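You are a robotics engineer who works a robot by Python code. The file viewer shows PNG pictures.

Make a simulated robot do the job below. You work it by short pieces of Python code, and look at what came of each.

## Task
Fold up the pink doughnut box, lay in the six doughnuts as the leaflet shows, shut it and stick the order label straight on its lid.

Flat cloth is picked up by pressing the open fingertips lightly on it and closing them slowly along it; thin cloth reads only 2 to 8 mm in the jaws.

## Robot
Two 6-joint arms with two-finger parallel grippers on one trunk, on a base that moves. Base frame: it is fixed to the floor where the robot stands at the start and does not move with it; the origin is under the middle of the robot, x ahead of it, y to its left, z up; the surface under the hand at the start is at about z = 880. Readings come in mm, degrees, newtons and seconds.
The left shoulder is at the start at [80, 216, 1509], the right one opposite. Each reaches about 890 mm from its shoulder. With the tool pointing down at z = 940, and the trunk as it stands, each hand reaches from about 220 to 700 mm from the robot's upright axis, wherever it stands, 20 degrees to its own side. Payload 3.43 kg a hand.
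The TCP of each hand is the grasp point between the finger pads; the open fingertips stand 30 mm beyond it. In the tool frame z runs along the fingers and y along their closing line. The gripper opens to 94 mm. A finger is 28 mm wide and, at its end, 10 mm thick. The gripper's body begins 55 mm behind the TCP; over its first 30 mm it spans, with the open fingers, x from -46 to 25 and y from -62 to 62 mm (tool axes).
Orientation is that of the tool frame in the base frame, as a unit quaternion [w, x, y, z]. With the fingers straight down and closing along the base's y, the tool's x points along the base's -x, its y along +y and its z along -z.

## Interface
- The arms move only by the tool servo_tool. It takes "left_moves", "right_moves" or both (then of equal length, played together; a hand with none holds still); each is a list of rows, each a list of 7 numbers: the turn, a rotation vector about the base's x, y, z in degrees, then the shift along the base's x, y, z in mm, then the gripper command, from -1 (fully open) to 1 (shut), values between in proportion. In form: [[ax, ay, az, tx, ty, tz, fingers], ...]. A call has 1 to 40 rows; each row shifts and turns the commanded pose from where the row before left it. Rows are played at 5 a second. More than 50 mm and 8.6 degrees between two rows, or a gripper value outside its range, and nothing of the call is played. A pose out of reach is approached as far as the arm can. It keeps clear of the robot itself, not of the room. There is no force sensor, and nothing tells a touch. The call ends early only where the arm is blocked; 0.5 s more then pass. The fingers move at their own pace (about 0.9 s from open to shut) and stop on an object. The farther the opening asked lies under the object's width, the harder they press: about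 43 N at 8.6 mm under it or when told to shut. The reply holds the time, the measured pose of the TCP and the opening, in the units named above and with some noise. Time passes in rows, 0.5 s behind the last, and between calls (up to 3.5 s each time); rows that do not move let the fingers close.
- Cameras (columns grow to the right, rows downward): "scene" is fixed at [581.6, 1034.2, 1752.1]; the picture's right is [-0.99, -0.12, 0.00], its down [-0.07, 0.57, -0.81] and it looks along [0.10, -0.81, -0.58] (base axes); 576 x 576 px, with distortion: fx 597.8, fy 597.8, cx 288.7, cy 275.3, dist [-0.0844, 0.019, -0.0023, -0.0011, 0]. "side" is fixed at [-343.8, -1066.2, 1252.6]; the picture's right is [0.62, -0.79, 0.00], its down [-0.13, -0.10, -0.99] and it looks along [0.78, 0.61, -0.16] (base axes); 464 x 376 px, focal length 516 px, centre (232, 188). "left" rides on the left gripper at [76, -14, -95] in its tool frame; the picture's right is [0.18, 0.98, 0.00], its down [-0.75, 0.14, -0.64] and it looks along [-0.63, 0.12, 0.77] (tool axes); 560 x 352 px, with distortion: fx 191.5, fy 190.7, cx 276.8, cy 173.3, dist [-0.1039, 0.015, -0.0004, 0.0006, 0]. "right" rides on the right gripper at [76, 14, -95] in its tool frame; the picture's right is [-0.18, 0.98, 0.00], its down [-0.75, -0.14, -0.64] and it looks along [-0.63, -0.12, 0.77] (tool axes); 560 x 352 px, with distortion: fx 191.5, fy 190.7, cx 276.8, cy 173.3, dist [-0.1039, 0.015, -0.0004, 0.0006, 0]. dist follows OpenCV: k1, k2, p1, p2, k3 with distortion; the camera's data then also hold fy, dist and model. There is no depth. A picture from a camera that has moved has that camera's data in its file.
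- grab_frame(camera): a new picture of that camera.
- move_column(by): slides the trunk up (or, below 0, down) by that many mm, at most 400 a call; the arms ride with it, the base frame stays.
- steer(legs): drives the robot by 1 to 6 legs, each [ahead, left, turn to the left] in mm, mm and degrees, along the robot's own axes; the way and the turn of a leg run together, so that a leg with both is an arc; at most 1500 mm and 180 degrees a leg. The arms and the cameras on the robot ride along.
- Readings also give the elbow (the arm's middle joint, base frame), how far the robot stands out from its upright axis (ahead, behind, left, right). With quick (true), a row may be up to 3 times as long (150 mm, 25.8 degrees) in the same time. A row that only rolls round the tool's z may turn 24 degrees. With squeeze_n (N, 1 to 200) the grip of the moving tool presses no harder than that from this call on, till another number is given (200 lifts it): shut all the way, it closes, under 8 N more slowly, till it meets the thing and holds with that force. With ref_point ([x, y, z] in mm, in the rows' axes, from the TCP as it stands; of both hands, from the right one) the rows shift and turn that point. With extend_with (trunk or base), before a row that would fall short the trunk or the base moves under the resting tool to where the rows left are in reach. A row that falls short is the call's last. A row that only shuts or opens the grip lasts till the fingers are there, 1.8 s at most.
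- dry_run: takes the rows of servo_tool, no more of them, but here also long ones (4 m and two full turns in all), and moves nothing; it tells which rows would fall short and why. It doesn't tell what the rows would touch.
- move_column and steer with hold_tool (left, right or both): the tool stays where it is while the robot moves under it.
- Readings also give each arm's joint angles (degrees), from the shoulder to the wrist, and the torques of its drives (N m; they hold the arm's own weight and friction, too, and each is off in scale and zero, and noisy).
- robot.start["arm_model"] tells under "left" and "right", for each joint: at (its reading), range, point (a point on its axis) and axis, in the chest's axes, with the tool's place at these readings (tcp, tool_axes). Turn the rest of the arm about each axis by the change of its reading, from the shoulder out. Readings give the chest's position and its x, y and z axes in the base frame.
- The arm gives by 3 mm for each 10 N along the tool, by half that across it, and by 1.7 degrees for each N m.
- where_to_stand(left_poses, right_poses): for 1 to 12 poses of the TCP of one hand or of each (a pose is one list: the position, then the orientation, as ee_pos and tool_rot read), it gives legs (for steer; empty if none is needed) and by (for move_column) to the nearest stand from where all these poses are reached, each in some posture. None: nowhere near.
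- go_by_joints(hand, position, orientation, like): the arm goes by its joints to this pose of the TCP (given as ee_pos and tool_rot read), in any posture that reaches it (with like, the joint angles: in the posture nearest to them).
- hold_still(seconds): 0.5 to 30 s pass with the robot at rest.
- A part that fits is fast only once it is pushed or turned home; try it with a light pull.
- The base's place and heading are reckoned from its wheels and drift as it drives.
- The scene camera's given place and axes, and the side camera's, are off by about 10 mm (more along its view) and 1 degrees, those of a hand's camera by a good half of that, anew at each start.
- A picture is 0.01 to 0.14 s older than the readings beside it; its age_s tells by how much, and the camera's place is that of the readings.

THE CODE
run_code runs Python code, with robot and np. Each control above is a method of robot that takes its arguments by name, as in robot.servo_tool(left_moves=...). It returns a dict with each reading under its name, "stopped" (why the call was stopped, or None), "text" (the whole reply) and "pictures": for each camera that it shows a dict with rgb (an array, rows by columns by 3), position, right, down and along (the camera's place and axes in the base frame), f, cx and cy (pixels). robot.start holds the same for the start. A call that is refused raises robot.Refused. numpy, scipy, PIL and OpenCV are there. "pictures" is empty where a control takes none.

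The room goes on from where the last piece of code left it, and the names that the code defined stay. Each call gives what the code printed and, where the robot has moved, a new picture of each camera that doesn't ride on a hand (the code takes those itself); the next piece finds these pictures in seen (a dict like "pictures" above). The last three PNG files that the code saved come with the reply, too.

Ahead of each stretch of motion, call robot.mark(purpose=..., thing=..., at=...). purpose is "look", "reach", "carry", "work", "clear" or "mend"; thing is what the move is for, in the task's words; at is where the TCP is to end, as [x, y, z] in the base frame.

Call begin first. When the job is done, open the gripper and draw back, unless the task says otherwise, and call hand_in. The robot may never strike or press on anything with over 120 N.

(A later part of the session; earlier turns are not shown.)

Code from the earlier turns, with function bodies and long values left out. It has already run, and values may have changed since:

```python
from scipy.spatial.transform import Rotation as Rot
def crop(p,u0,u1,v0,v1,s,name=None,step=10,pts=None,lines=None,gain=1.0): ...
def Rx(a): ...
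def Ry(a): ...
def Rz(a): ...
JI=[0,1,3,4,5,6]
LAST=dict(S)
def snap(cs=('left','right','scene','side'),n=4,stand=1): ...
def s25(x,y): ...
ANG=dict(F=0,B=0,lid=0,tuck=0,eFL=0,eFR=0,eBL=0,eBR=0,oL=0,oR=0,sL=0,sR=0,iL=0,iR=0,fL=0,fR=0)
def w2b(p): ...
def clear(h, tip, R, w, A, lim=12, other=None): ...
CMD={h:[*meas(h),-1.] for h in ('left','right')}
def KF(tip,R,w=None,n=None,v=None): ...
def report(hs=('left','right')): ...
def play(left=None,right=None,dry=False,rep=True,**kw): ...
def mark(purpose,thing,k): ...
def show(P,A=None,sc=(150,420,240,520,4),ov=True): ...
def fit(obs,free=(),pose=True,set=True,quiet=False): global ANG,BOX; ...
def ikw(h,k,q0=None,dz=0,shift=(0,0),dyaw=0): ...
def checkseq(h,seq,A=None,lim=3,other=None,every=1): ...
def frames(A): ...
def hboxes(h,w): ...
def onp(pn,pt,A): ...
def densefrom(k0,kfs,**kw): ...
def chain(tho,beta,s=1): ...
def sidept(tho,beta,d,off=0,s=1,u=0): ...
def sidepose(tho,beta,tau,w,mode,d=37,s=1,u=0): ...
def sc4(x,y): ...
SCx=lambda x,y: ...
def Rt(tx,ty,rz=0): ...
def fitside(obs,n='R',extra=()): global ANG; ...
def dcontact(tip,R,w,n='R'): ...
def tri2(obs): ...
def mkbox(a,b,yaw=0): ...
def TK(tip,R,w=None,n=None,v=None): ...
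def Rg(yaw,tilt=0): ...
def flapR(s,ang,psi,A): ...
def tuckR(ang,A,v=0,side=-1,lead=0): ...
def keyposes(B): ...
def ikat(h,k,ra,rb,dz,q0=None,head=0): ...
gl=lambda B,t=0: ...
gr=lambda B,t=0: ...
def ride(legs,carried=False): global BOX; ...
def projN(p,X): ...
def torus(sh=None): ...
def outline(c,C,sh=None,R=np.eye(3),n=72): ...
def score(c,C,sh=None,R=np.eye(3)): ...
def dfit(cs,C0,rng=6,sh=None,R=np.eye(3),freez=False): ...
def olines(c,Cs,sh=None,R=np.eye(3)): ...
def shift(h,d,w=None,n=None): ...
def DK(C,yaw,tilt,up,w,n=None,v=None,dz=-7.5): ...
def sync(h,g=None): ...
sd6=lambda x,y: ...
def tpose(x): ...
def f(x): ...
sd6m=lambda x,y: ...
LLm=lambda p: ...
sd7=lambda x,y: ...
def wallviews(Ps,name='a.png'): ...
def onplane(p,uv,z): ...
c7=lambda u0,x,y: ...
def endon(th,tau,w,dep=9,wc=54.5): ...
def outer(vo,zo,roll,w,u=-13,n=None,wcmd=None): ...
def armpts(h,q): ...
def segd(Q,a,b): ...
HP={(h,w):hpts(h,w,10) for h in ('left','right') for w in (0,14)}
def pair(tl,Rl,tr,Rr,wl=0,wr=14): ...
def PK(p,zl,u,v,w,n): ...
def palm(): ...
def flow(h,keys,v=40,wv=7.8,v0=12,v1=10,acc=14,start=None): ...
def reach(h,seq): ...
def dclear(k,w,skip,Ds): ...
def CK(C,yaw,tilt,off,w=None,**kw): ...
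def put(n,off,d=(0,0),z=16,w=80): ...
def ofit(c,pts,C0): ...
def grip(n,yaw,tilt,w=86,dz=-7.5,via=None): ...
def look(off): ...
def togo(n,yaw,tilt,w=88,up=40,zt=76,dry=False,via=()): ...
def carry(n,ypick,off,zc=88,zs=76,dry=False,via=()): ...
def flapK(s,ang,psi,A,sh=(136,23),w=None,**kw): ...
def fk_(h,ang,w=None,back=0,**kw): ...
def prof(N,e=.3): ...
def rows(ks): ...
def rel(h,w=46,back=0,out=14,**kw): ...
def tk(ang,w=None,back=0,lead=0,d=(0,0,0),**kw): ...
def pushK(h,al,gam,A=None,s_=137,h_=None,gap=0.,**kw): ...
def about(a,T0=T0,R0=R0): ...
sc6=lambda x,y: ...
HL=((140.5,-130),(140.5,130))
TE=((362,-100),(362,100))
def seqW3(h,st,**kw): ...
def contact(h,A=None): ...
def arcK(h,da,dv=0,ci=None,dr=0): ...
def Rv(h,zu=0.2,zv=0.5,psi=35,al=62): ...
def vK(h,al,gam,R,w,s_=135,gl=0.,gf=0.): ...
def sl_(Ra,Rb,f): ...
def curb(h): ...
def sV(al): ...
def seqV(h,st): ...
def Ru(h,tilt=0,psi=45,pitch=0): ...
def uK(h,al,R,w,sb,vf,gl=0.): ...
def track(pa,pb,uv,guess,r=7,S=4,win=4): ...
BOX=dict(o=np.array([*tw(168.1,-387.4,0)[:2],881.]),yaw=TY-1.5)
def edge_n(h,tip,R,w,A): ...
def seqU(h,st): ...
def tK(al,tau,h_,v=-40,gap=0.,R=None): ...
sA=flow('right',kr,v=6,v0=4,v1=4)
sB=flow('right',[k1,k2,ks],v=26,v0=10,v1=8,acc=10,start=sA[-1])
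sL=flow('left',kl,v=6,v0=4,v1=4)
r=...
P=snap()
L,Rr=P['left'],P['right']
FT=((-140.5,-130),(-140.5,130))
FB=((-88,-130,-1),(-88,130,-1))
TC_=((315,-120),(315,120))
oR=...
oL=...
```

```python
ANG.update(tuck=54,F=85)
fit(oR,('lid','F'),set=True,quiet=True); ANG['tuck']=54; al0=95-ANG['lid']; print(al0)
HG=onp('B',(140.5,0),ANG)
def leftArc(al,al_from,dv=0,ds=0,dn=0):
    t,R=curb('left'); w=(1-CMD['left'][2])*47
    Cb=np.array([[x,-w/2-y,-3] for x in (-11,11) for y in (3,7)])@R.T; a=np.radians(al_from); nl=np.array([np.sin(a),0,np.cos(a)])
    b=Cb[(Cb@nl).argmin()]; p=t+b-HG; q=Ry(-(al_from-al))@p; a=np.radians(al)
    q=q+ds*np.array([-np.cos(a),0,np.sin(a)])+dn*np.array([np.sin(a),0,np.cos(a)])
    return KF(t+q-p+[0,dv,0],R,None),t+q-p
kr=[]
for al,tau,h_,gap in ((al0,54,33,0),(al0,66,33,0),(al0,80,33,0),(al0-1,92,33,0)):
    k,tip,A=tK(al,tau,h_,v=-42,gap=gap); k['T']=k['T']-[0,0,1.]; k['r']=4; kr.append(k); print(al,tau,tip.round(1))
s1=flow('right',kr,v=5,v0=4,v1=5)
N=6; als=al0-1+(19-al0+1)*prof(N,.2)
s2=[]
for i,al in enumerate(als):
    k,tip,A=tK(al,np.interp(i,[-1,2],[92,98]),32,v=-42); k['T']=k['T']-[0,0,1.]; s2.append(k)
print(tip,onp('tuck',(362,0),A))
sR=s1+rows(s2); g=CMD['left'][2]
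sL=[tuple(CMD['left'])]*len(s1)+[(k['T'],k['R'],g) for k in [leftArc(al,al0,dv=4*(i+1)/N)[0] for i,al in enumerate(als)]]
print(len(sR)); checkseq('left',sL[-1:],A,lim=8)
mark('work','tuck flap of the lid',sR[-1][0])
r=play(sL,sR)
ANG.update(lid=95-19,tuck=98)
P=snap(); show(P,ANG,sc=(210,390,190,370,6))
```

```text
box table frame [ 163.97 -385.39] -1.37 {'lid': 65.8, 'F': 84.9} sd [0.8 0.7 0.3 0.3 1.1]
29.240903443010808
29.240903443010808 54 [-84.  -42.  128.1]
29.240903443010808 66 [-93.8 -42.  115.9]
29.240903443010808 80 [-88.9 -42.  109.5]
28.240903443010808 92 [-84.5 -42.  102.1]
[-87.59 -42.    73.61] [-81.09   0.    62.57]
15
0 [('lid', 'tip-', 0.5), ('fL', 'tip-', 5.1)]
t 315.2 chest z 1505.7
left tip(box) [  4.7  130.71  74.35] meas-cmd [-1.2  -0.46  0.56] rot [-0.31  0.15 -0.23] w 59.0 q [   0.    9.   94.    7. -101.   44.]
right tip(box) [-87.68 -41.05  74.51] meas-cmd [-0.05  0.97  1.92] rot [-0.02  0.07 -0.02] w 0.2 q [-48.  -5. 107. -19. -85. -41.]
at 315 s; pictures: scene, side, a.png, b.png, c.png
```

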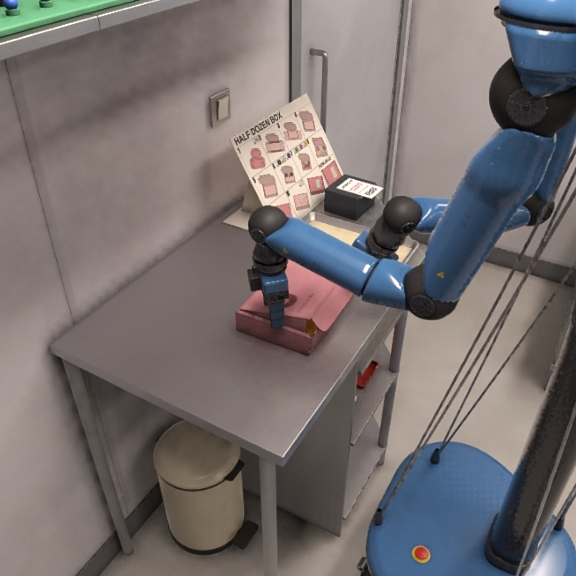

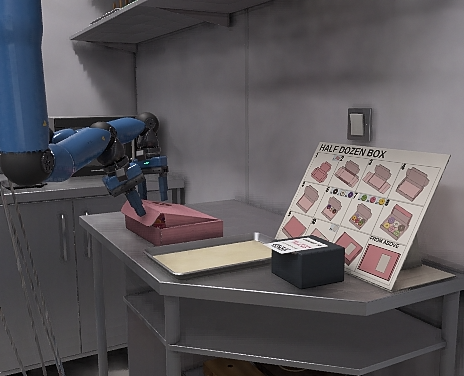

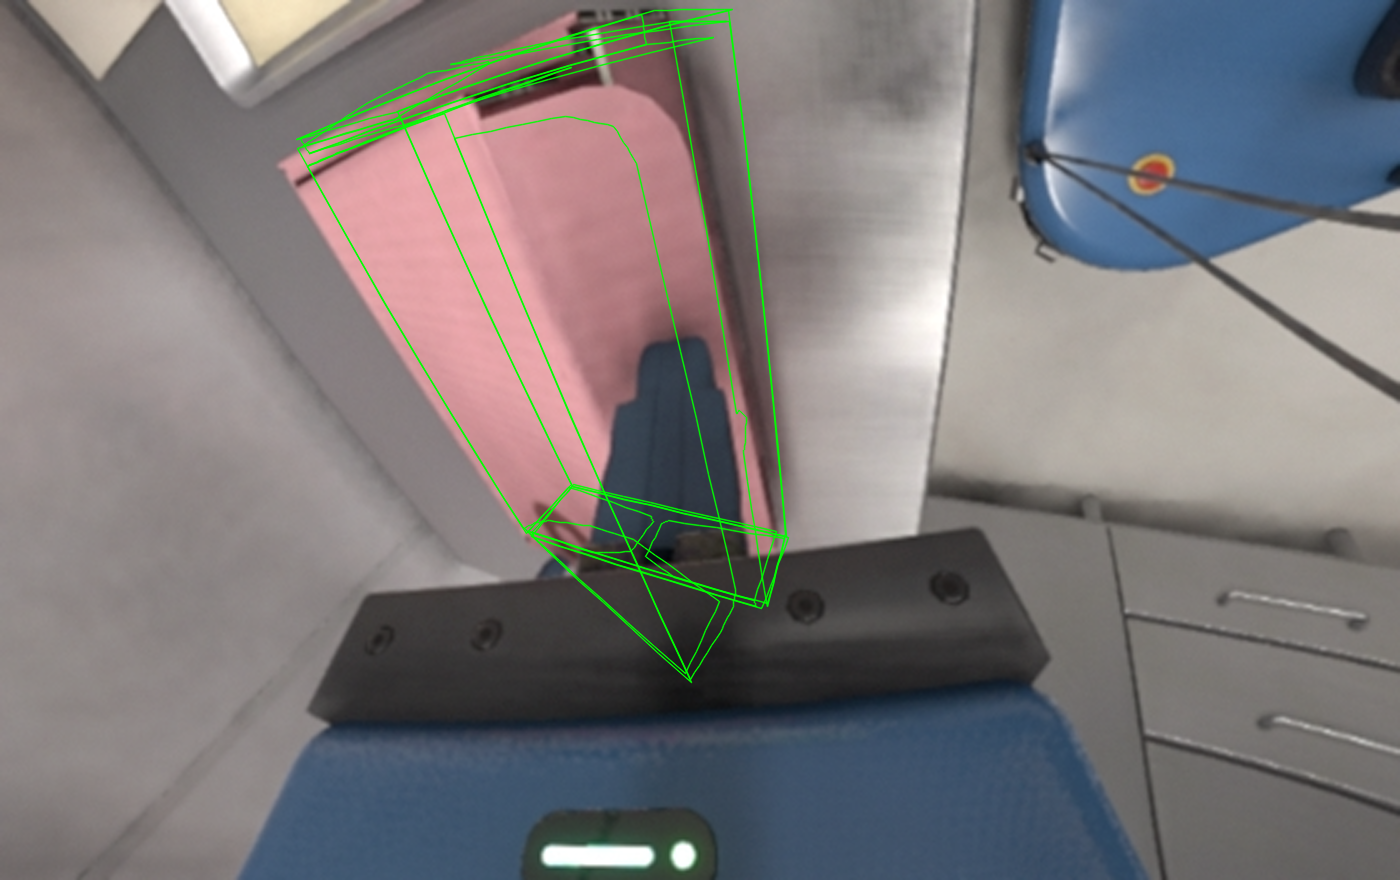

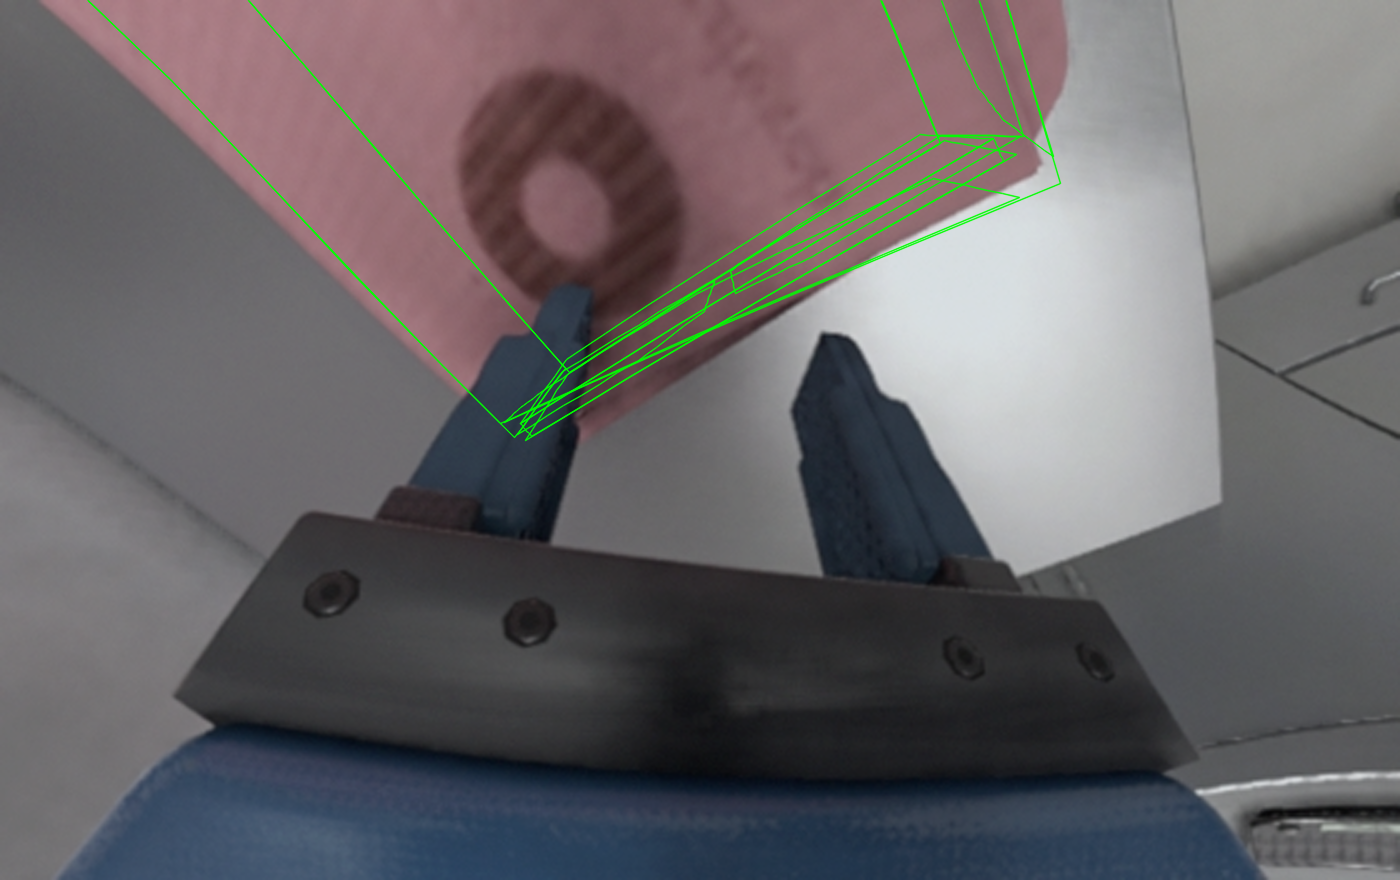

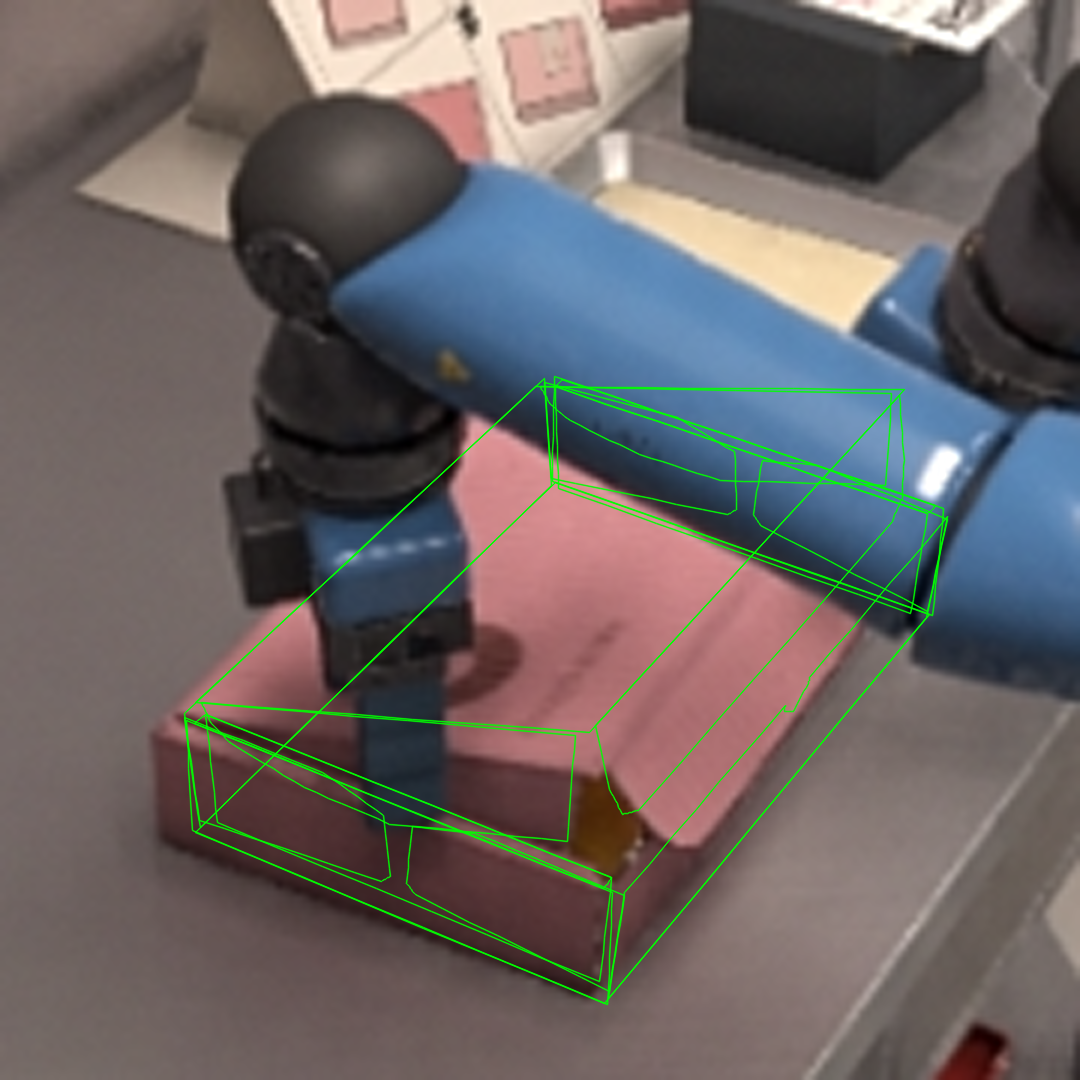

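```python
PZ=P
crop(P['right'],100,330,0,150,6,'a.png',step=10,gain=1.3)
crop(P['scene'],225,375,255,365,8,'b.png',step=10,gain=1.3)
crop(P['side'],110,230,160,255,9,'c.png',step=10,gain=1.3)
```

```text
at 315 s; pictures: a.png, b.png, c.png
```

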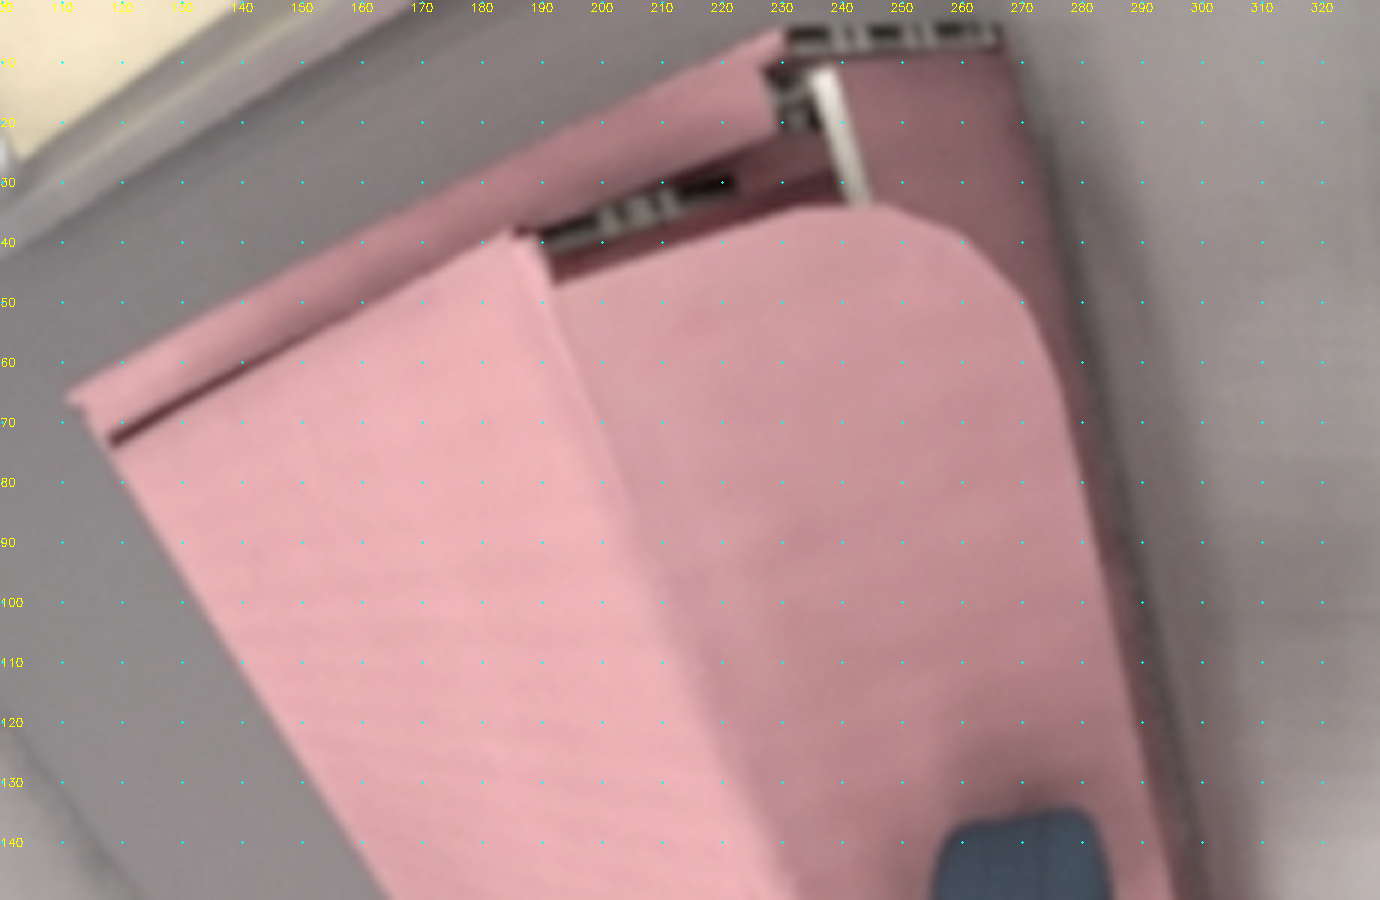

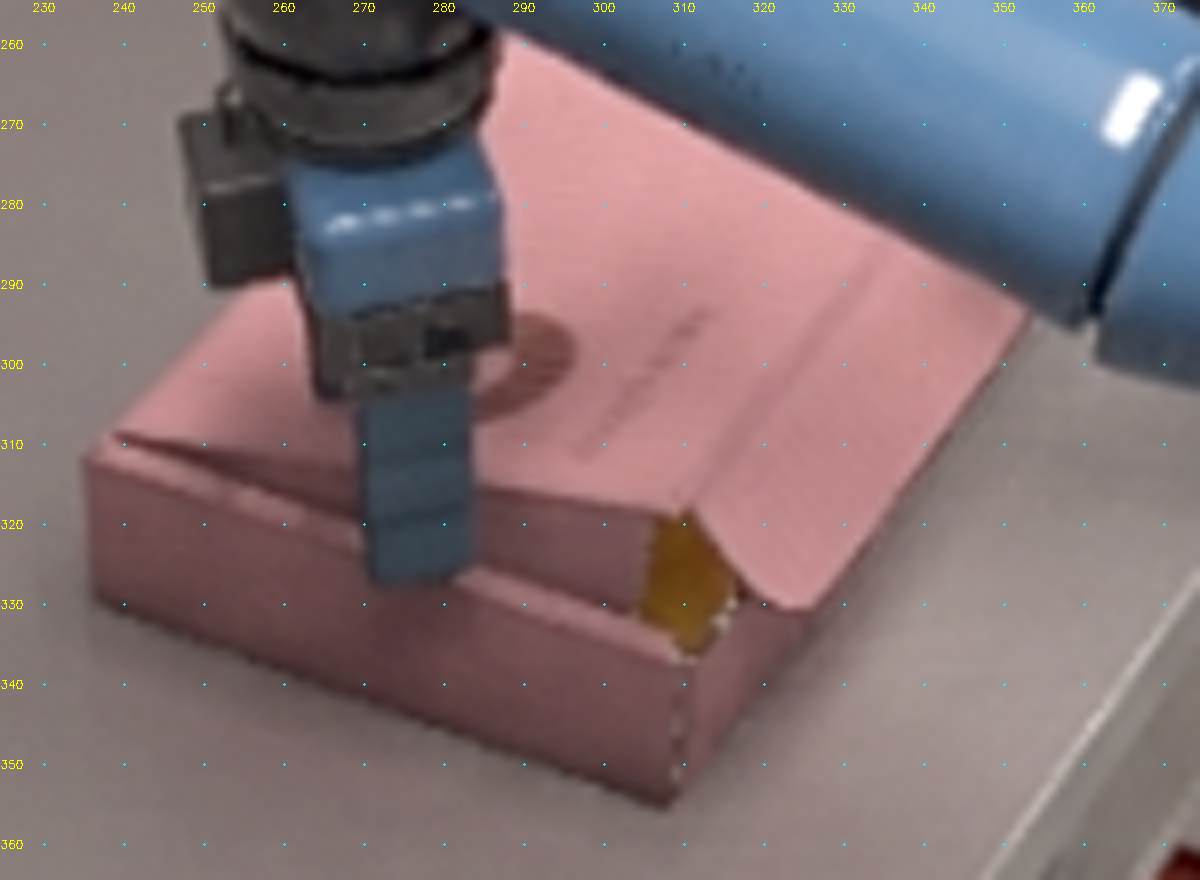

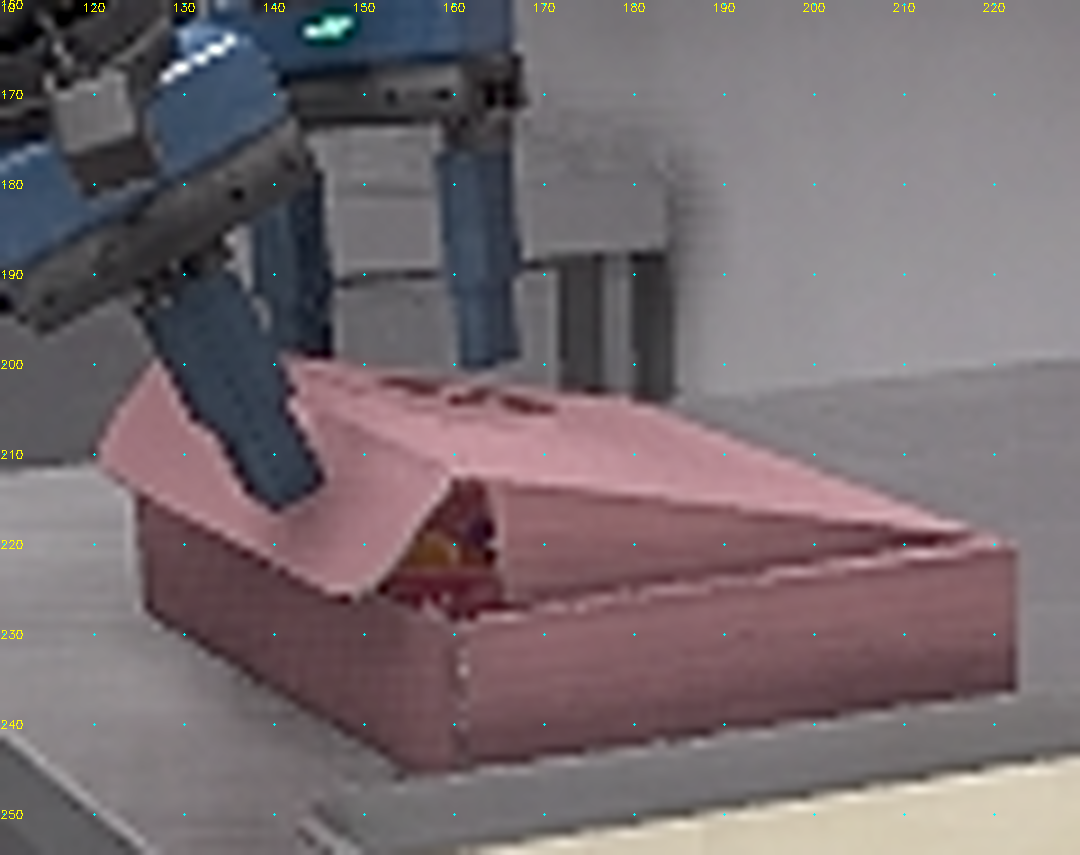

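```python
L,Rr,S=P['left'],P['right'],P['scene']
ANG.update(lid=81,tuck=60,F=85)
oR=[(Rr,'F',FT,p) for p in ((237,13),(243,32))]+[(Rr,'base',FB,p) for p in ((268,12),(277,47),(287,103))]+\
[(Rr,'B',HL,p) for p in ((121,79),(163,147),(205,208))]+[(Rr,'lid',TC_,p) for p in ((192,52),(209,95),(230,146))]+[(Rr,'lid',(315,-124.5),(186.5,39))]+\
[(Rr,'tuck',TE,p) for p in ((280,82),(294,145))]+[(Rr,'sR',((-85,-189),(85,-189)),p) for p in ((140,55),(215,21))]
oS=[(S,'lid',(315,124.5),(310,318.5)),(S,'tuck',TE,(331,323)),(S,'tuck',TE,(351,297)),(S,'sL',((-85,189),(85,189)),(250,315)),(S,'sL',((-85,189),(85,189)),(300,332)),(S,'F',(-140.5,130),(311,336.5))]
fit(oR,('lid','tuck'),set=False)
fit(oS,('lid','tuck'),set=False)
B_,A_=fit(oR+oS,('lid','tuck'),set=True)
show(P,ANG,sc=(210,390,190,370,6)); report()
print(95-ANG['lid'],onp('tuck',(362,0),ANG))
for h,w in (('left',59),('right',0)):
    t,R=curb(h); print(h,t,clear(h,t,R,w,ANG,lim=15))
```

```text
box table frame [ 179.92 -382.92] 1.0 {'lid': 83.0, 'tuck': 50.5} sd [0.9 1.  0.5 0.2 4.8]
  res [ 0.2 -0.5  0.9 -0.5  0.6 -0.6 -0.4 -1.  -0.3  0.1  0.5 -0.3 -0.6  0.5 -0.6  0.3  1.5]
box table frame [ 175.67 -382.69] 1.9 {'lid': 82.2, 'tuck': 58.8} sd [ 4.6  2.1  1.4  1.1 12.4]
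  res [-2.   0.2  0.4 -0.4 -0.5  0.1  1.4  0.1]
box table frame [ 178.43 -382.27] 1.67 {'lid': 82.9, 'tuck': 53.2} sd [0.7 0.9 0.4 0.2 3.4]
  res [ 0.1 -0.4  0.8 -0.3  1.3 -0.5 -0.1 -0.4 -0.5  0.2  1.  -0.8 -1.   0.2 -0.2  1.1  1.3 -3.4  0.7  0.3 -0.3 -0.5  0.3 -0.2 -0.2]
left tip(box) [ -2.93 127.58  74.35] meas-cmd [-1.22 -0.39  0.56] rot [-0.3   0.17 -0.23] w 59.0 q [   0.    9.   94.    7. -101.   44.]
right tip(box) [-104.28  -39.05   74.51] meas-cmd [-0.    0.97  1.92] rot [-0.02  0.08 -0.02] w 0.2 q [-48.  -5. 107. -19. -85. -41.]
12.10379669129864 [-113.72    0.     58.05]
left [ -1.61 128.14  73.77] [('lid', 'tip-', 7.3), ('fL', 'tip-', 12.1)]
right [-104.24  -40.     72.61] [('tuck', 'tip+', 4.6), ('tuck', 'tip-', 1.7)]
at 315 s; pictures: a.png, b.png, c.png
```

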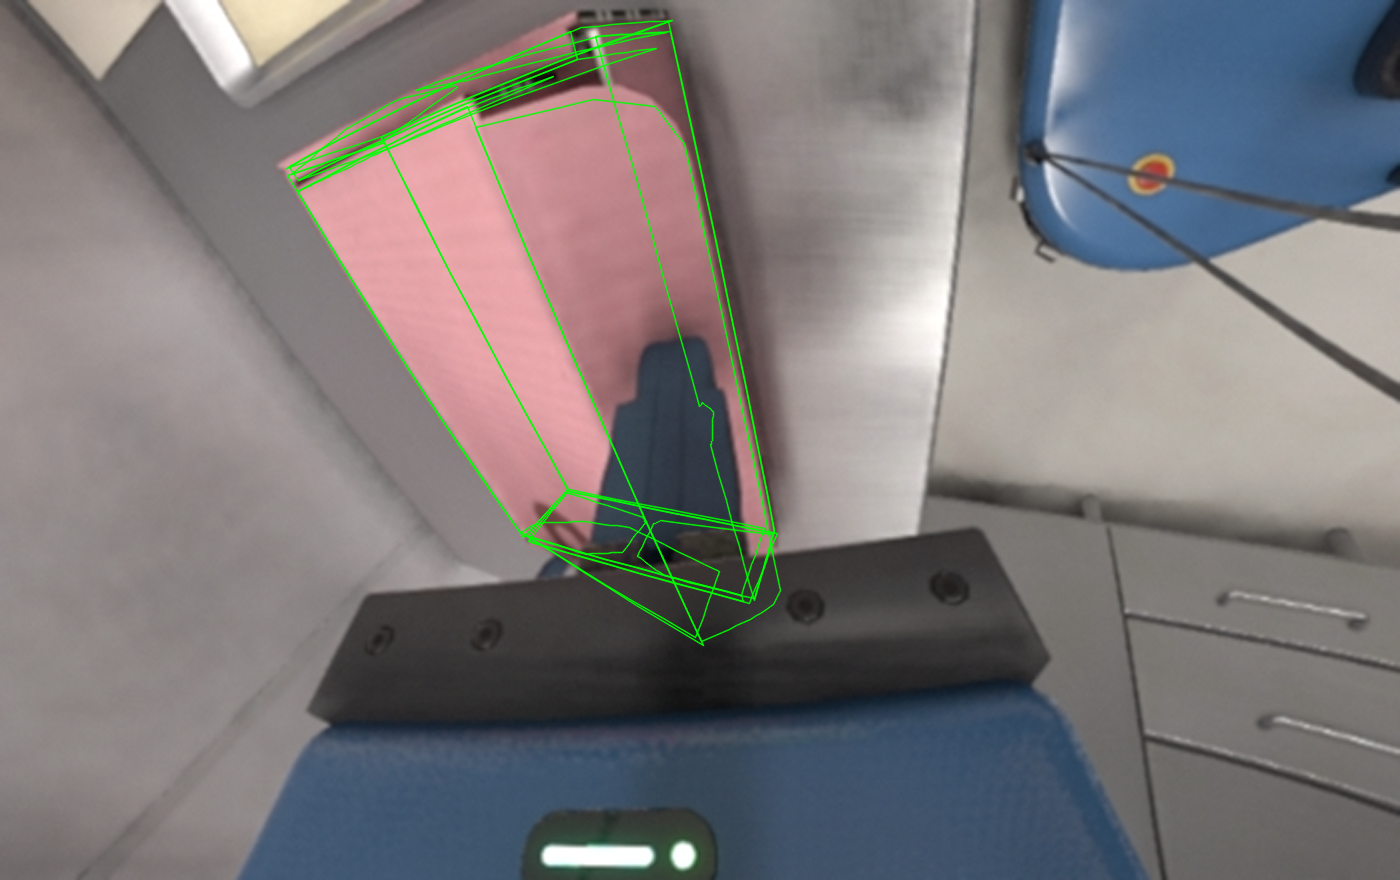

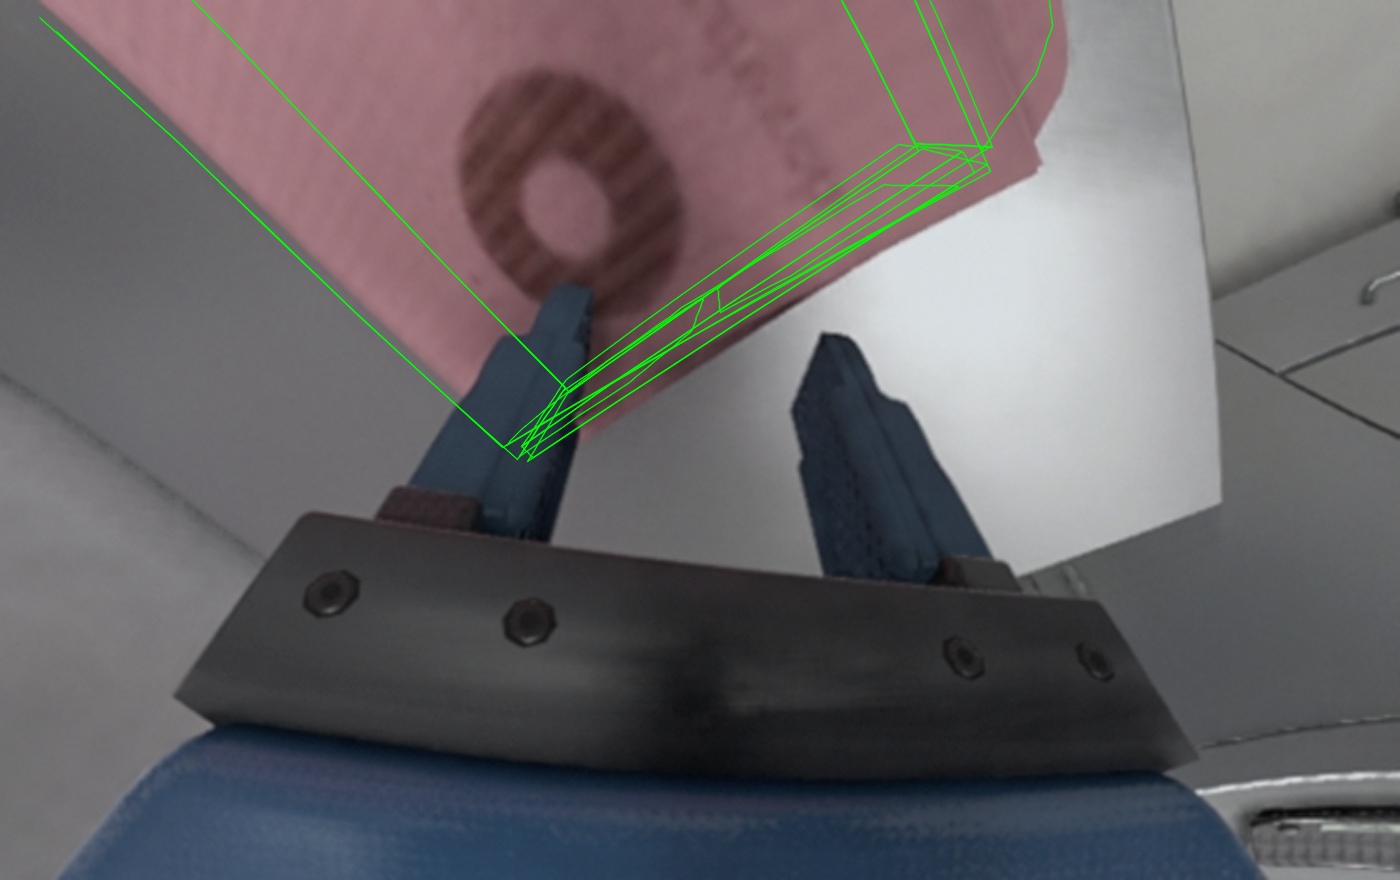

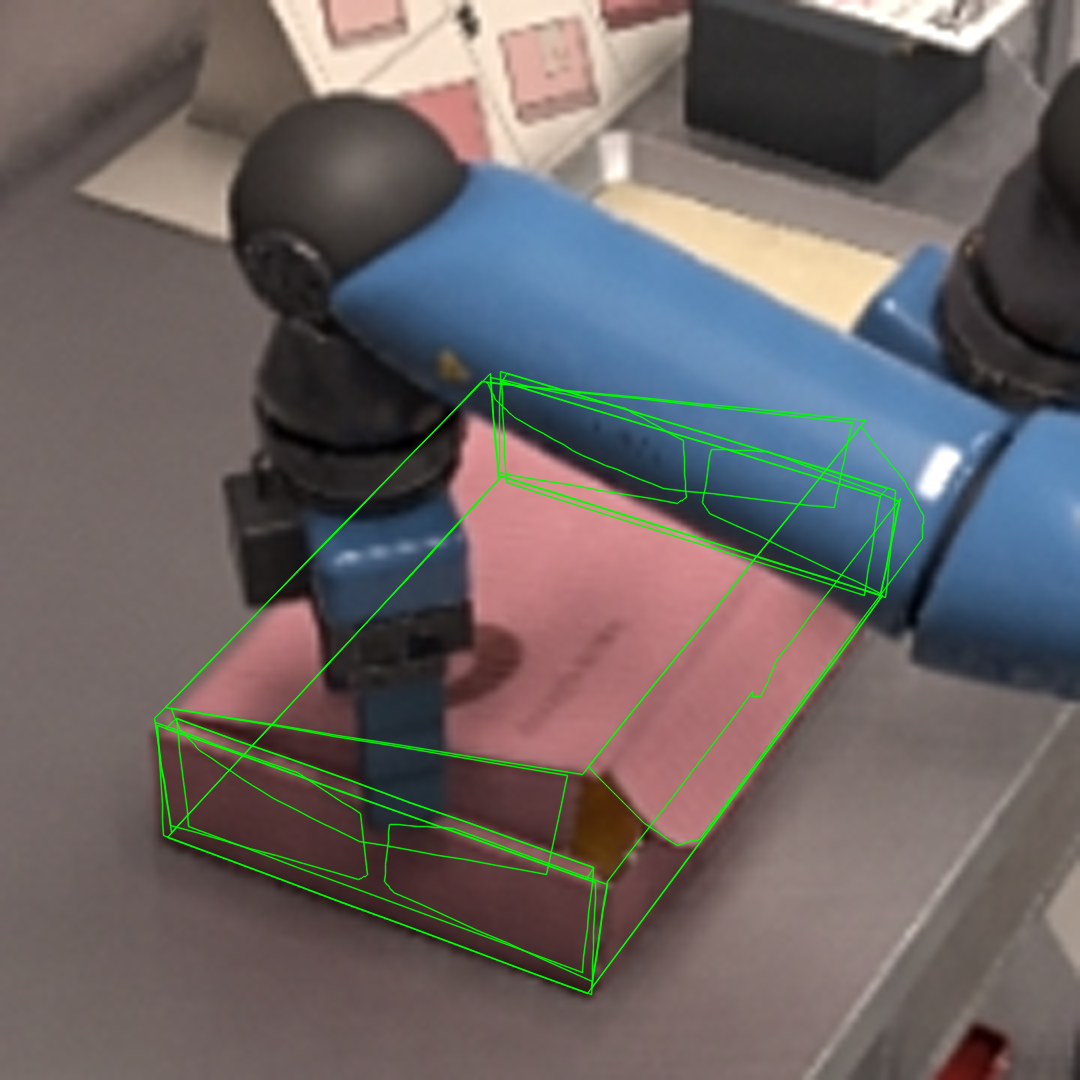

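```python
oL=[(L,'lid',(315,124.5),s25(1037,170)),(L,'lid',TC_,s25(968,15)),(L,'lid',((143,124.5),(314,124.5)),s25(885,248)),(L,'B',HL,s25(50,8)),(L,'B',HL,s25(460,390))]
BL,AL_=fit(oL,('lid',),set=False); print('left sees box at',w2b(BL['o']),BL['yaw']-BOX['yaw'])
def Rb_(tilt,psi,pitch=0,flip=False):
    z=np.array([0,0,-1.]); y=np.array([-np.cos(np.radians(psi)),-np.sin(np.radians(psi)),0]); R=np.c_[np.cross(y,z),y,z]
    R=Ry(-pitch)@Rx(-tilt)@R
    return R@Rz(180) if flip else R
def stopK(R,w,al,vc,gap=0.,gl=0.):
    "back finger's edge on the hinge at v=vc, front fingertip on the lid"
    A=dict(ANG); A['lid']=180-al-A['B']; F=frames(A); p0=onp('lid',(140.5,0),A); nl=-F['lid'][:3,2]; c=F['lid'][:3,0]
    sg=1 if R[0,1]<0 else -1
    Cf=np.array([[x,sg*(w/2+y),-3] for x in (-11,11) for y in (3,7)])@R.T; Cb=np.array([[x,-sg*(w/2+y),-3] for x in (-11,11) for y in (3,7)])@R.T
    f=Cf[(Cf@nl).argmin()]; b=Cb[Cb[:,0].argmin()]; z=R[:,2]; m=np.cross(z,[0,1,0]); m*=np.sign(m[0])/np.linalg.norm(m)
    tip=p0+np.linalg.solve(np.array([m,nl,[0,1,0]]),[3.6+gap-b@m,3.6+gl-f@nl,0])
    t=((tip+b)[2]-p0[2])/z[2]; tip[1]+=vc-(tip+b-t*z)[1]
    return KF(tip,R,w),tip,A,dict(s=round((tip+f-p0)@c),vf=round((tip+f)[1]),zb=round((tip+b)[2]),up=round(t))
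print([ (j['range']) for j in robot.start['arm_model']['left']['joints']] if isinstance(robot.start['arm_model']['left'],dict) and 'joints' in robot.start['arm_model']['left'] else robot.start['arm_model']['left'])
for flip in (False,True):
  for tilt,psi,pitch in ((35,50,0),(30,45,-5),(25,40,-10)):
    R=Rb_(tilt,psi,pitch,flip)
    for al in (20,8):
        k,tip,A,ct=stopK(R,90,al,10)
        q,e=ikw('left',k,LAST['left_joint angles'])
        print(flip,tilt,psi,pitch,al,tip.round(1),ct,round(e,1),q[JI].round(),clear('left',tip,R,90,A,lim=10), round(np.degrees(Rot.from_matrix(R@curb('left')[1].T).magnitude())))
```

```text
box table frame [ 172.76 -378.7 ] 2.2 {'lid': 83.3} sd [1.4 3.  0.6 2.4]
  res [-0.7 -0.2  1.3 -0.6 -0.1 -0.3]
left sees box at [-5.57  3.74  0.  ] 0.5247417252542981
{'at': [-21.03, 25.17, 0.0, 89.92, 0.0, -115.09, 21.03], 'range': [[-107.0, 107.0], [-66.0, 124.0], [0.0, 0.0], [2.0, 147.0], [-164.0, 164.0], [-115.0, 115.0], [-172.0, 172.0]], 'point': [[79.6, 215.8, 102.1], [79.6, 215.8, 0.2], [122.8, 199.2, -98.2], [254.9, 148.4, -312.0], [355.4, 109.7, -302.4], [537.9, 39.6, -210.8], [538.0, 39.6, -280.8]], 'axis': [[-0.0002, 0.0001, 1.0], [-0.3588, -0.9334, 0.0], [0.0, 0.0, 0.0], [-0.3588, -0.9334, 0.0], [-0.8452, 0.3249, -0.4243], [-0.3588, -0.9334, 0.0], [-0.0002, 0.0, 1.0]], 'slides': [False, False, False, False, False, False, False], 'tcp': [538.0, 39.6, -415.8], 'tool_axes': [[-1.0, 0.0, -0.0002], [0.0, 1.0, 0.0], [0.0002, 0.0, -1.0]]}
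False 35 50 0 20 [ 73.3 -39.7  58.7] {'s': 63, 'vf': -62, 'zb': 36, 'up': 21} 0.0 [ -6.  24.  63.  35. -83. 144.] [('B', 'tip-', -0.1), ('B', 'fing-', 1.5), ('lid', 'tip+', -0.5), ('lid', 'tip-', 0.9), ('lid', 'fing-', 1.7)] 102
False 35 50 0 8 [ 73.3 -48.9  45.5] {'s': 59, 'vf': -72, 'zb': 23, 'up': 37} 0.0 [ -7.  24.  59.  35. -80. 143.] [('B', 'tip-', 1.0), ('B', 'fing-', -1.7), ('lid', 'tip+', 2.4), ('lid', 'tip-', 9.2), ('lid', 'fing-', -0.5)] 102
False 30 45 -5 20 [ 70.1 -35.3  60.4] {'s': 68, 'vf': -56, 'zb': 40, 'up': 15} 0.0 [ -8.  26.  61.  30. -87. 144.] [('B', 'tip-', -0.4), ('B', 'fing-', 6.4), ('lid', 'tip+', 1.1), ('lid', 'tip-', 1.0), ('lid', 'fing-', 6.1)] 98
False 30 45 -5 8 [ 68.9 -43.4  46.5] {'s': 65, 'vf': -65, 'zb': 26, 'up': 32} 0.0 [ -9.  27.  57.  31. -84. 143.] [('B', 'tip-', -0.4), ('B', 'fing-', -1.9), ('lid', 'tip+', 2.0), ('lid', 'tip-', 5.6), ('lid', 'fing-', -0.4)] 98
False 25 40 -10 20 [ 67.1 -31.9  61.5] {'s': 72, 'vf': -51, 'zb': 43, 'up': 12} 0.0 [ -9.  30.  56.  26. -91. 142.] [('B', 'tip-', -0.4), ('lid', 'tip+', 3.2), ('lid', 'tip-', 1.1)] 93
False 25 40 -10 8 [ 64.5 -38.8  46.9] {'s': 70, 'vf': -58, 'zb': 28, 'up': 28} 0.0 [-10.  31.  53.  26. -88. 141.] [('B', 'tip-', -1.3), ('B', 'fing-', -2.1), ('lid', 'tip+', 1.6), ('lid', 'tip-', 2.7), ('lid', 'fing-', -0.4)] 93
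True 35 50 0 20 [ 73.3 -39.7  58.7] {'s': 63, 'vf': -62, 'zb': 36, 'up': 21} 0.0 [ -6.  24.  63.  35. -83. -36.] [('B', 'tip+', -0.1), ('B', 'fing+', 1.5), ('lid', 'tip+', 0.9), ('lid', 'fing+', 1.7), ('lid', 'tip-', -0.5)] 85
True 35 50 0 8 [ 73.3 -48.9  45.5] {'s': 59, 'vf': -72, 'zb': 23, 'up': 37} 0.0 [ -7.  24.  59.  35. -80. -37.] [('B', 'tip+', 1.0), ('B', 'fing+', -1.7), ('lid', 'tip+', 9.2), ('lid', 'fing+', -0.5), ('lid', 'tip-', 2.4)] 85
True 30 45 -5 20 [ 70.1 -35.3  60.4] {'s': 68, 'vf': -56, 'zb': 40, 'up': 15} 0.0 [ -8.  26.  61.  30. -87. -36.] [('B', 'tip+', -0.4), ('B', 'fing+', 6.4), ('lid', 'tip+', 1.0), ('lid', 'fing+', 6.1), ('lid', 'tip-', 1.1)] 88
True 30 45 -5 8 [ 68.9 -43.4  46.5] {'s': 65, 'vf': -65, 'zb': 26, 'up': 32} 0.0 [ -9.  27.  57.  31. -84. -37.] [('B', 'tip+', -0.4), ('B', 'fing+', -1.9), ('lid', 'tip+', 5.6), ('lid', 'fing+', -0.4), ('lid', 'tip-', 2.0)] 88
True 25 40 -10 20 [ 67.1 -31.9  61.5] {'s': 72, 'vf': -51, 'zb': 43, 'up': 12} 0.0 [ -9.  30.  56.  26. -91. -38.] [('B', 'tip+', -0.4), ('lid', 'tip+', 1.1), ('lid', 'tip-', 3.2)] 91
True 25 40 -10 8 [ 64.5 -38.8  46.9] {'s': 70, 'vf': -58, 'zb': 28, 'up': 28} 0.0 [-10.  31.  53.  26. -88. -39.] [('B', 'tip+', -1.3), ('B', 'fing+', -2.1), ('lid', 'tip+', 2.7), ('lid', 'fing+', -0.4), ('lid', 'tip-', 1.6)] 91
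at 315 s; pictures: none, as the robot has not moved
```

```python
def stopK(R,w,al,vc,gap=0.,gl=0.):
    "back fingertip on the back wall at v=vc, front fingertip on the lid"
    A=dict(ANG); A['lid']=180-al-A['B']; F=frames(A); p0=onp('lid',(140.5,0),A); nl=-F['lid'][:3,2]; c=F['lid'][:3,0]; m=-F['B'][:3,2]
    Cf=np.array([[x,(w/2+y),-3] for x in (-11,11) for y in (3,7)])@R.T; Cb=np.array([[x,-(w/2+y),-3] for x in (-11,11) for y in (3,7)])@R.T
    f=Cf[(Cf@nl).argmin()]; b=Cb[(Cb@m).argmin()]
    tip=p0+np.linalg.solve(np.array([m,nl,[0,1,0]]),[3.6+gap-b@m,3.6+gl-f@nl,vc-Cb[:,1].mean()])
    return KF(tip,R,w),tip,A,dict(s=round((tip+f-p0)@c),vf=round((tip+f)[1]),zb=round((tip+b)[2]))
RE=Ry(-5)@np.c_[[0,-1,0],[-1,0,0],[0,0,-1.]]
tr=np.array([-94,0,57.])
for tilt,psi,pitch in ((0,0,-25),(10,0,-25),(10,15,-23),(15,20,-20)):
    R=Rb_(tilt,psi,pitch)
    for al in (20,8):
      for vc in (10,):
        k,tip,A,ct=stopK(R,84,al,vc)
        q,e=ikw('left',k,LAST['left_joint angles'])
        print(tilt,psi,pitch,al,tip.round(1),ct,round(e,1),q[JI].round(),clear('left',tip,R,84,A,lim=10), round(np.degrees(Rot.from_matrix(R@curb('left')[1].T).magnitude())))
        print('   pair',pair(tip,R,tr+[0,vc,0],RE,0,14)[:5],ikw('right',KF(tr+[0,vc,0],RE),LAST['right_joint angles'])[0][JI].round())
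print(list(HP.keys()))
```

```text
0 0 -25 20 [53.2 10.  63.8] {'s': 85, 'vf': 21, 'zb': 48} 0.0 [-14.  51.  18.   6. -93. 104.] [('B', 'tip-', -0.1), ('lid', 'tip+', 0.4), ('lid', 'tip-', 2.2)] 56
   pair ('body', np.float64(77.8), 143, 12, 38) [-43.  10.  90.  -3. -96. -48.]
0 0 -25 8 [51.7 10.  46.3] {'s': 81, 'vf': 21, 'zb': 30} 4.6 [-14.  52.  12.   6. -88. 103.] [('B', 'tip-', 0.3), ('B', 'fing-', 7.1), ('lid', 'tip+', 1.0), ('lid', 'tip-', 8.2), ('lid', 'fing-', 7.1)] 56
   pair ('body', np.float64(74.9), 149, 13, 38) [-43.  10.  90.  -3. -96. -48.]
10 0 -25 20 [54.   9.5 65.6] {'s': 85, 'vf': 21, 'zb': 48} 0.0 [-10.  45.  30.  15. -98. 102.] [('B', 'tip-', -0.1), ('lid', 'tip+', 1.3), ('lid', 'tip-', 2.2)] 58
   pair ('body', np.float64(76.9), 143, 5, 30) [-43.  10.  90.  -3. -96. -48.]
10 0 -25 8 [52.5  9.5 48.1] {'s': 81, 'vf': 21, 'zb': 30} 0.0 [-10.  50.  16.  14. -89. 100.] [('B', 'tip-', 0.3), ('B', 'fing-', 6.7), ('lid', 'tip+', 1.9), ('lid', 'tip-', 8.2), ('lid', 'fing-', 6.8)] 58
   pair ('body', np.float64(74.1), 149, 17, 44) [-43.  10.  90.  -3. -96. -48.]
10 15 -23 20 [58.1 -2.5 63.5] {'s': 82, 'vf': -3, 'zb': 47} 0.0 [-11.  44.  32.  15. -96. 118.] [('B', 'tip-', 0.5), ('lid', 'tip+', 1.8), ('lid', 'tip-', 2.3)] 71
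   pair ('body', np.float64(73.8), 140, -3, 23) [-43.  10.  90.  -3. -96. -48.]
10 15 -23 8 [56.7 -2.5 46.7] {'s': 78, 'vf': -3, 'zb': 30} 0.0 [-11.  48.  21.  15. -89. 116.] [('B', 'tip-', 1.1), ('B', 'fing-', 5.1), ('lid', 'tip+', 0.1), ('lid', 'tip-', 7.0), ('lid', 'fing-', 5.5)] 71
   pair ('body', np.float64(71.1), 146, 4, 31) [-43.  10.  90.  -3. -96. -48.]
15 20 -20 20 [60.3 -6.3 64.1] {'s': 80, 'vf': -10, 'zb': 47} 0.0 [-10.  39.  41.  19. -97. 123.] [('B', 'tip-', 0.2), ('lid', 'tip+', 1.3), ('lid', 'tip-', 2.3)] 75
   pair ('body', np.float64(69.9), 134, 0, 16) [-43.  10.  90.  -3. -96. -48.]
15 20 -20 8 [58.9 -6.3 47.7] {'s': 76, 'vf': -10, 'zb': 31} 0.0 [-10.  40.  36.  18. -93. 122.] [('B', 'tip-', 0.8), ('B', 'fing-', 3.8), ('lid', 'tip+', 0.0), ('lid', 'tip-', 5.7), ('lid', 'fing-', 4.6)] 75
   pair ('body', np.float64(67.3), 141, 0, 16) [-43.  10.  90.  -3. -96. -48.]
[('left', 0), ('left', 14), ('right', 0), ('right', 14)]
at 315 s; pictures: none, as the robot has not moved
```

```python
def RE_(tl,pitch=5): return Rx(tl)@Ry(-pitch)@np.c_[[0,-1,0],[-1,0,0],[0,0,-1.]]
print(RE_(20).round(2))
for tilt,psi,pitch in ((10,0,-25),(20,15,-22),(25,25,-17),(25,40,-11),(30,45,-6)):
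    R=Rb_(tilt,psi,pitch)
    for vc in (10,60):
      k,tip,A,ct=stopK(R,84,20,vc); k8=stopK(R,84,5,vc)[0]
      q,e=ikw('left',k,LAST['left_joint angles']); q8,e8=ikw('left',k8,q)
      print(tilt,psi,pitch,vc,tip.round(0),ct,q[JI].round(),q8[JI].round()[2],round(e8,1), round(np.degrees(Rot.from_matrix(R@curb('left')[1].T).magnitude())))
      for tl in (0,15,25):
        print('     ',tl,pair(tip,R,tr+[0,vc-5,0],RE_(tl),0,14)[1:5],ikw('right',KF(tr+[0,vc-5,0],RE_(tl)),LAST['right_joint angles'])[0][JI].round())
```

```text
[[ 0.   -1.    0.09]
 [-0.94  0.03  0.34]
 [-0.34 -0.08 -0.94]]
10 0 -25 10 [54.  9. 66.] {'s': 85, 'vf': 21, 'zb': 48} [-10.  45.  30.  15. -98. 102.] 12.0 1.1 58
      0 (np.float64(77.3), 143, 9, 33) [-43.   9.  90.  -3. -96. -49.]
      15 (np.float64(79.4), 149, 77, 85) [-36.   3.  96.   9. -87. -54.]
      25 (np.float64(81.6), 158, 117, 123) [-31.   0.  98.  19. -81. -59.]
10 0 -25 60 [54. 59. 66.] {'s': 85, 'vf': 71, 'zb': 48} [  -5.   42.   36.   13. -101.   98.] 26.0 0.0 58
      0 (np.float64(77.3), 143, -13, 10) [-48.  15.  83.  -4. -94. -44.]
      15 (np.float64(79.4), 149, 57, 63) [-42.   8.  90.   8. -85. -49.]
      25 (np.float64(81.6), 158, 99, 102) [-37.   4.  93.  17. -78. -53.]
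20 15 -22 10 [59. -2. 64.] {'s': 81, 'vf': -2, 'zb': 44} [ -7.  40.  38.  23. -96. 116.] 29.0 0.0 73
      0 (np.float64(70.8), 144, 20, 33) [-43.   9.  90.  -3. -96. -49.]
      15 (np.float64(76.1), 155, 87, 90) [-36.   3.  96.   9. -87. -54.]
      25 (np.float64(82.7), 162, 123, 130) [-31.   0.  98.  19. -81. -59.]
20 15 -22 60 [59. 48. 64.] {'s': 81, 'vf': 48, 'zb': 44} [  -2.   38.   41.   22. -100.  112.] 34.0 0.0 73
      0 (np.float64(70.8), 144, 1, 12) [-48.  15.  83.  -4. -94. -44.]
      15 (np.float64(76.1), 155, 69, 70) [-42.   8.  90.   8. -85. -49.]
      25 (np.float64(82.7), 162, 107, 110) [-37.   4.  93.  17. -78. -53.]
25 25 -17 10 [63. -9. 63.] {'s': 76, 'vf': -16, 'zb': 43} [ -6.  35.  47.  27. -95. 125.] 41.0 0.0 82
      0 (np.float64(66.1), 136, 26, 30) [-43.   9.  90.  -3. -96. -49.]
      15 (np.float64(68.3), 153, 87, 90) [-36.   3.  96.   9. -87. -54.]
      25 (np.float64(74.5), 162, 121, 130) [-31.   0.  98.  19. -81. -59.]
25 25 -17 60 [63. 41. 63.] {'s': 76, 'vf': 34, 'zb': 43} [ -1.  34.  49.  26. -98. 121.] 44.0 0.0 82
      0 (np.float64(66.1), 136, 8, 10) [-48.  15.  83.  -4. -94. -44.]
      15 (np.float64(68.3), 153, 71, 70) [-42.   8.  90.   8. -85. -49.]
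      25 (np.float64(74.5), 162, 106, 110) [-37.   4.  93.  17. -78. -53.]
25 40 -11 10 [ 70. -19.  60.] {'s': 66, 'vf': -36, 'zb': 42} [ -7.  31.  54.  26. -92. 140.] 49.0 0.0 94
      0 (np.float64(67.8), 128, 18, 21) [-43.   9.  90.  -3. -96. -49.]
      15 (np.float64(67.7), 141, 77, 81) [-36.   3.  96.   9. -87. -54.]
      25 (np.float64(68.4), 155, 110, 120) [-31.   0.  98.  19. -81. -59.]
25 40 -11 60 [70. 31. 60.] {'s': 66, 'vf': 14, 'zb': 42} [ -2.  30.  56.  26. -95. 136.] 52.0 0.0 94
      0 (np.float64(67.8), 128, 1, 1) [-48.  15.  83.  -4. -94. -44.]
      15 (np.float64(67.7), 141, 62, 61) [-42.   8.  90.   8. -85. -49.]
      25 (np.float64(68.4), 155, 96, 102) [-37.   4.  93.  17. -78. -53.]
30 45 -6 10 [ 72. -20.  59.] {'s': 63, 'vf': -40, 'zb': 40} [ -6.  27.  59.  31. -88. 142.] 55.0 0.0 98
      0 (np.float64(63.4), 125, 28, 27) [-43.   9.  90.  -3. -96. -49.]
      15 (np.float64(63.3), 140, 83, 88) [-36.   3.  96.   9. -87. -54.]
      25 (np.float64(64.3), 154, 113, 127) [-31.   0.  98.  19. -81. -59.]
30 45 -6 60 [72. 30. 59.] {'s': 63, 'vf': 10, 'zb': 40} [ -0.  26.  60.  30. -92. 138.] 57.0 0.0 98
      0 (np.float64(63.4), 125, 12, 8) [-48.  15.  83.  -4. -94. -44.]
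      15 (np.float64(63.3), 140, 68, 69) [-42.   8.  90.   8. -85. -49.]
      25 (np.float64(64.3), 154, 100, 108) [-37.   4.  93.  17. -78. -53.]
at 315 s; pictures: none, as the robot has not moved
```

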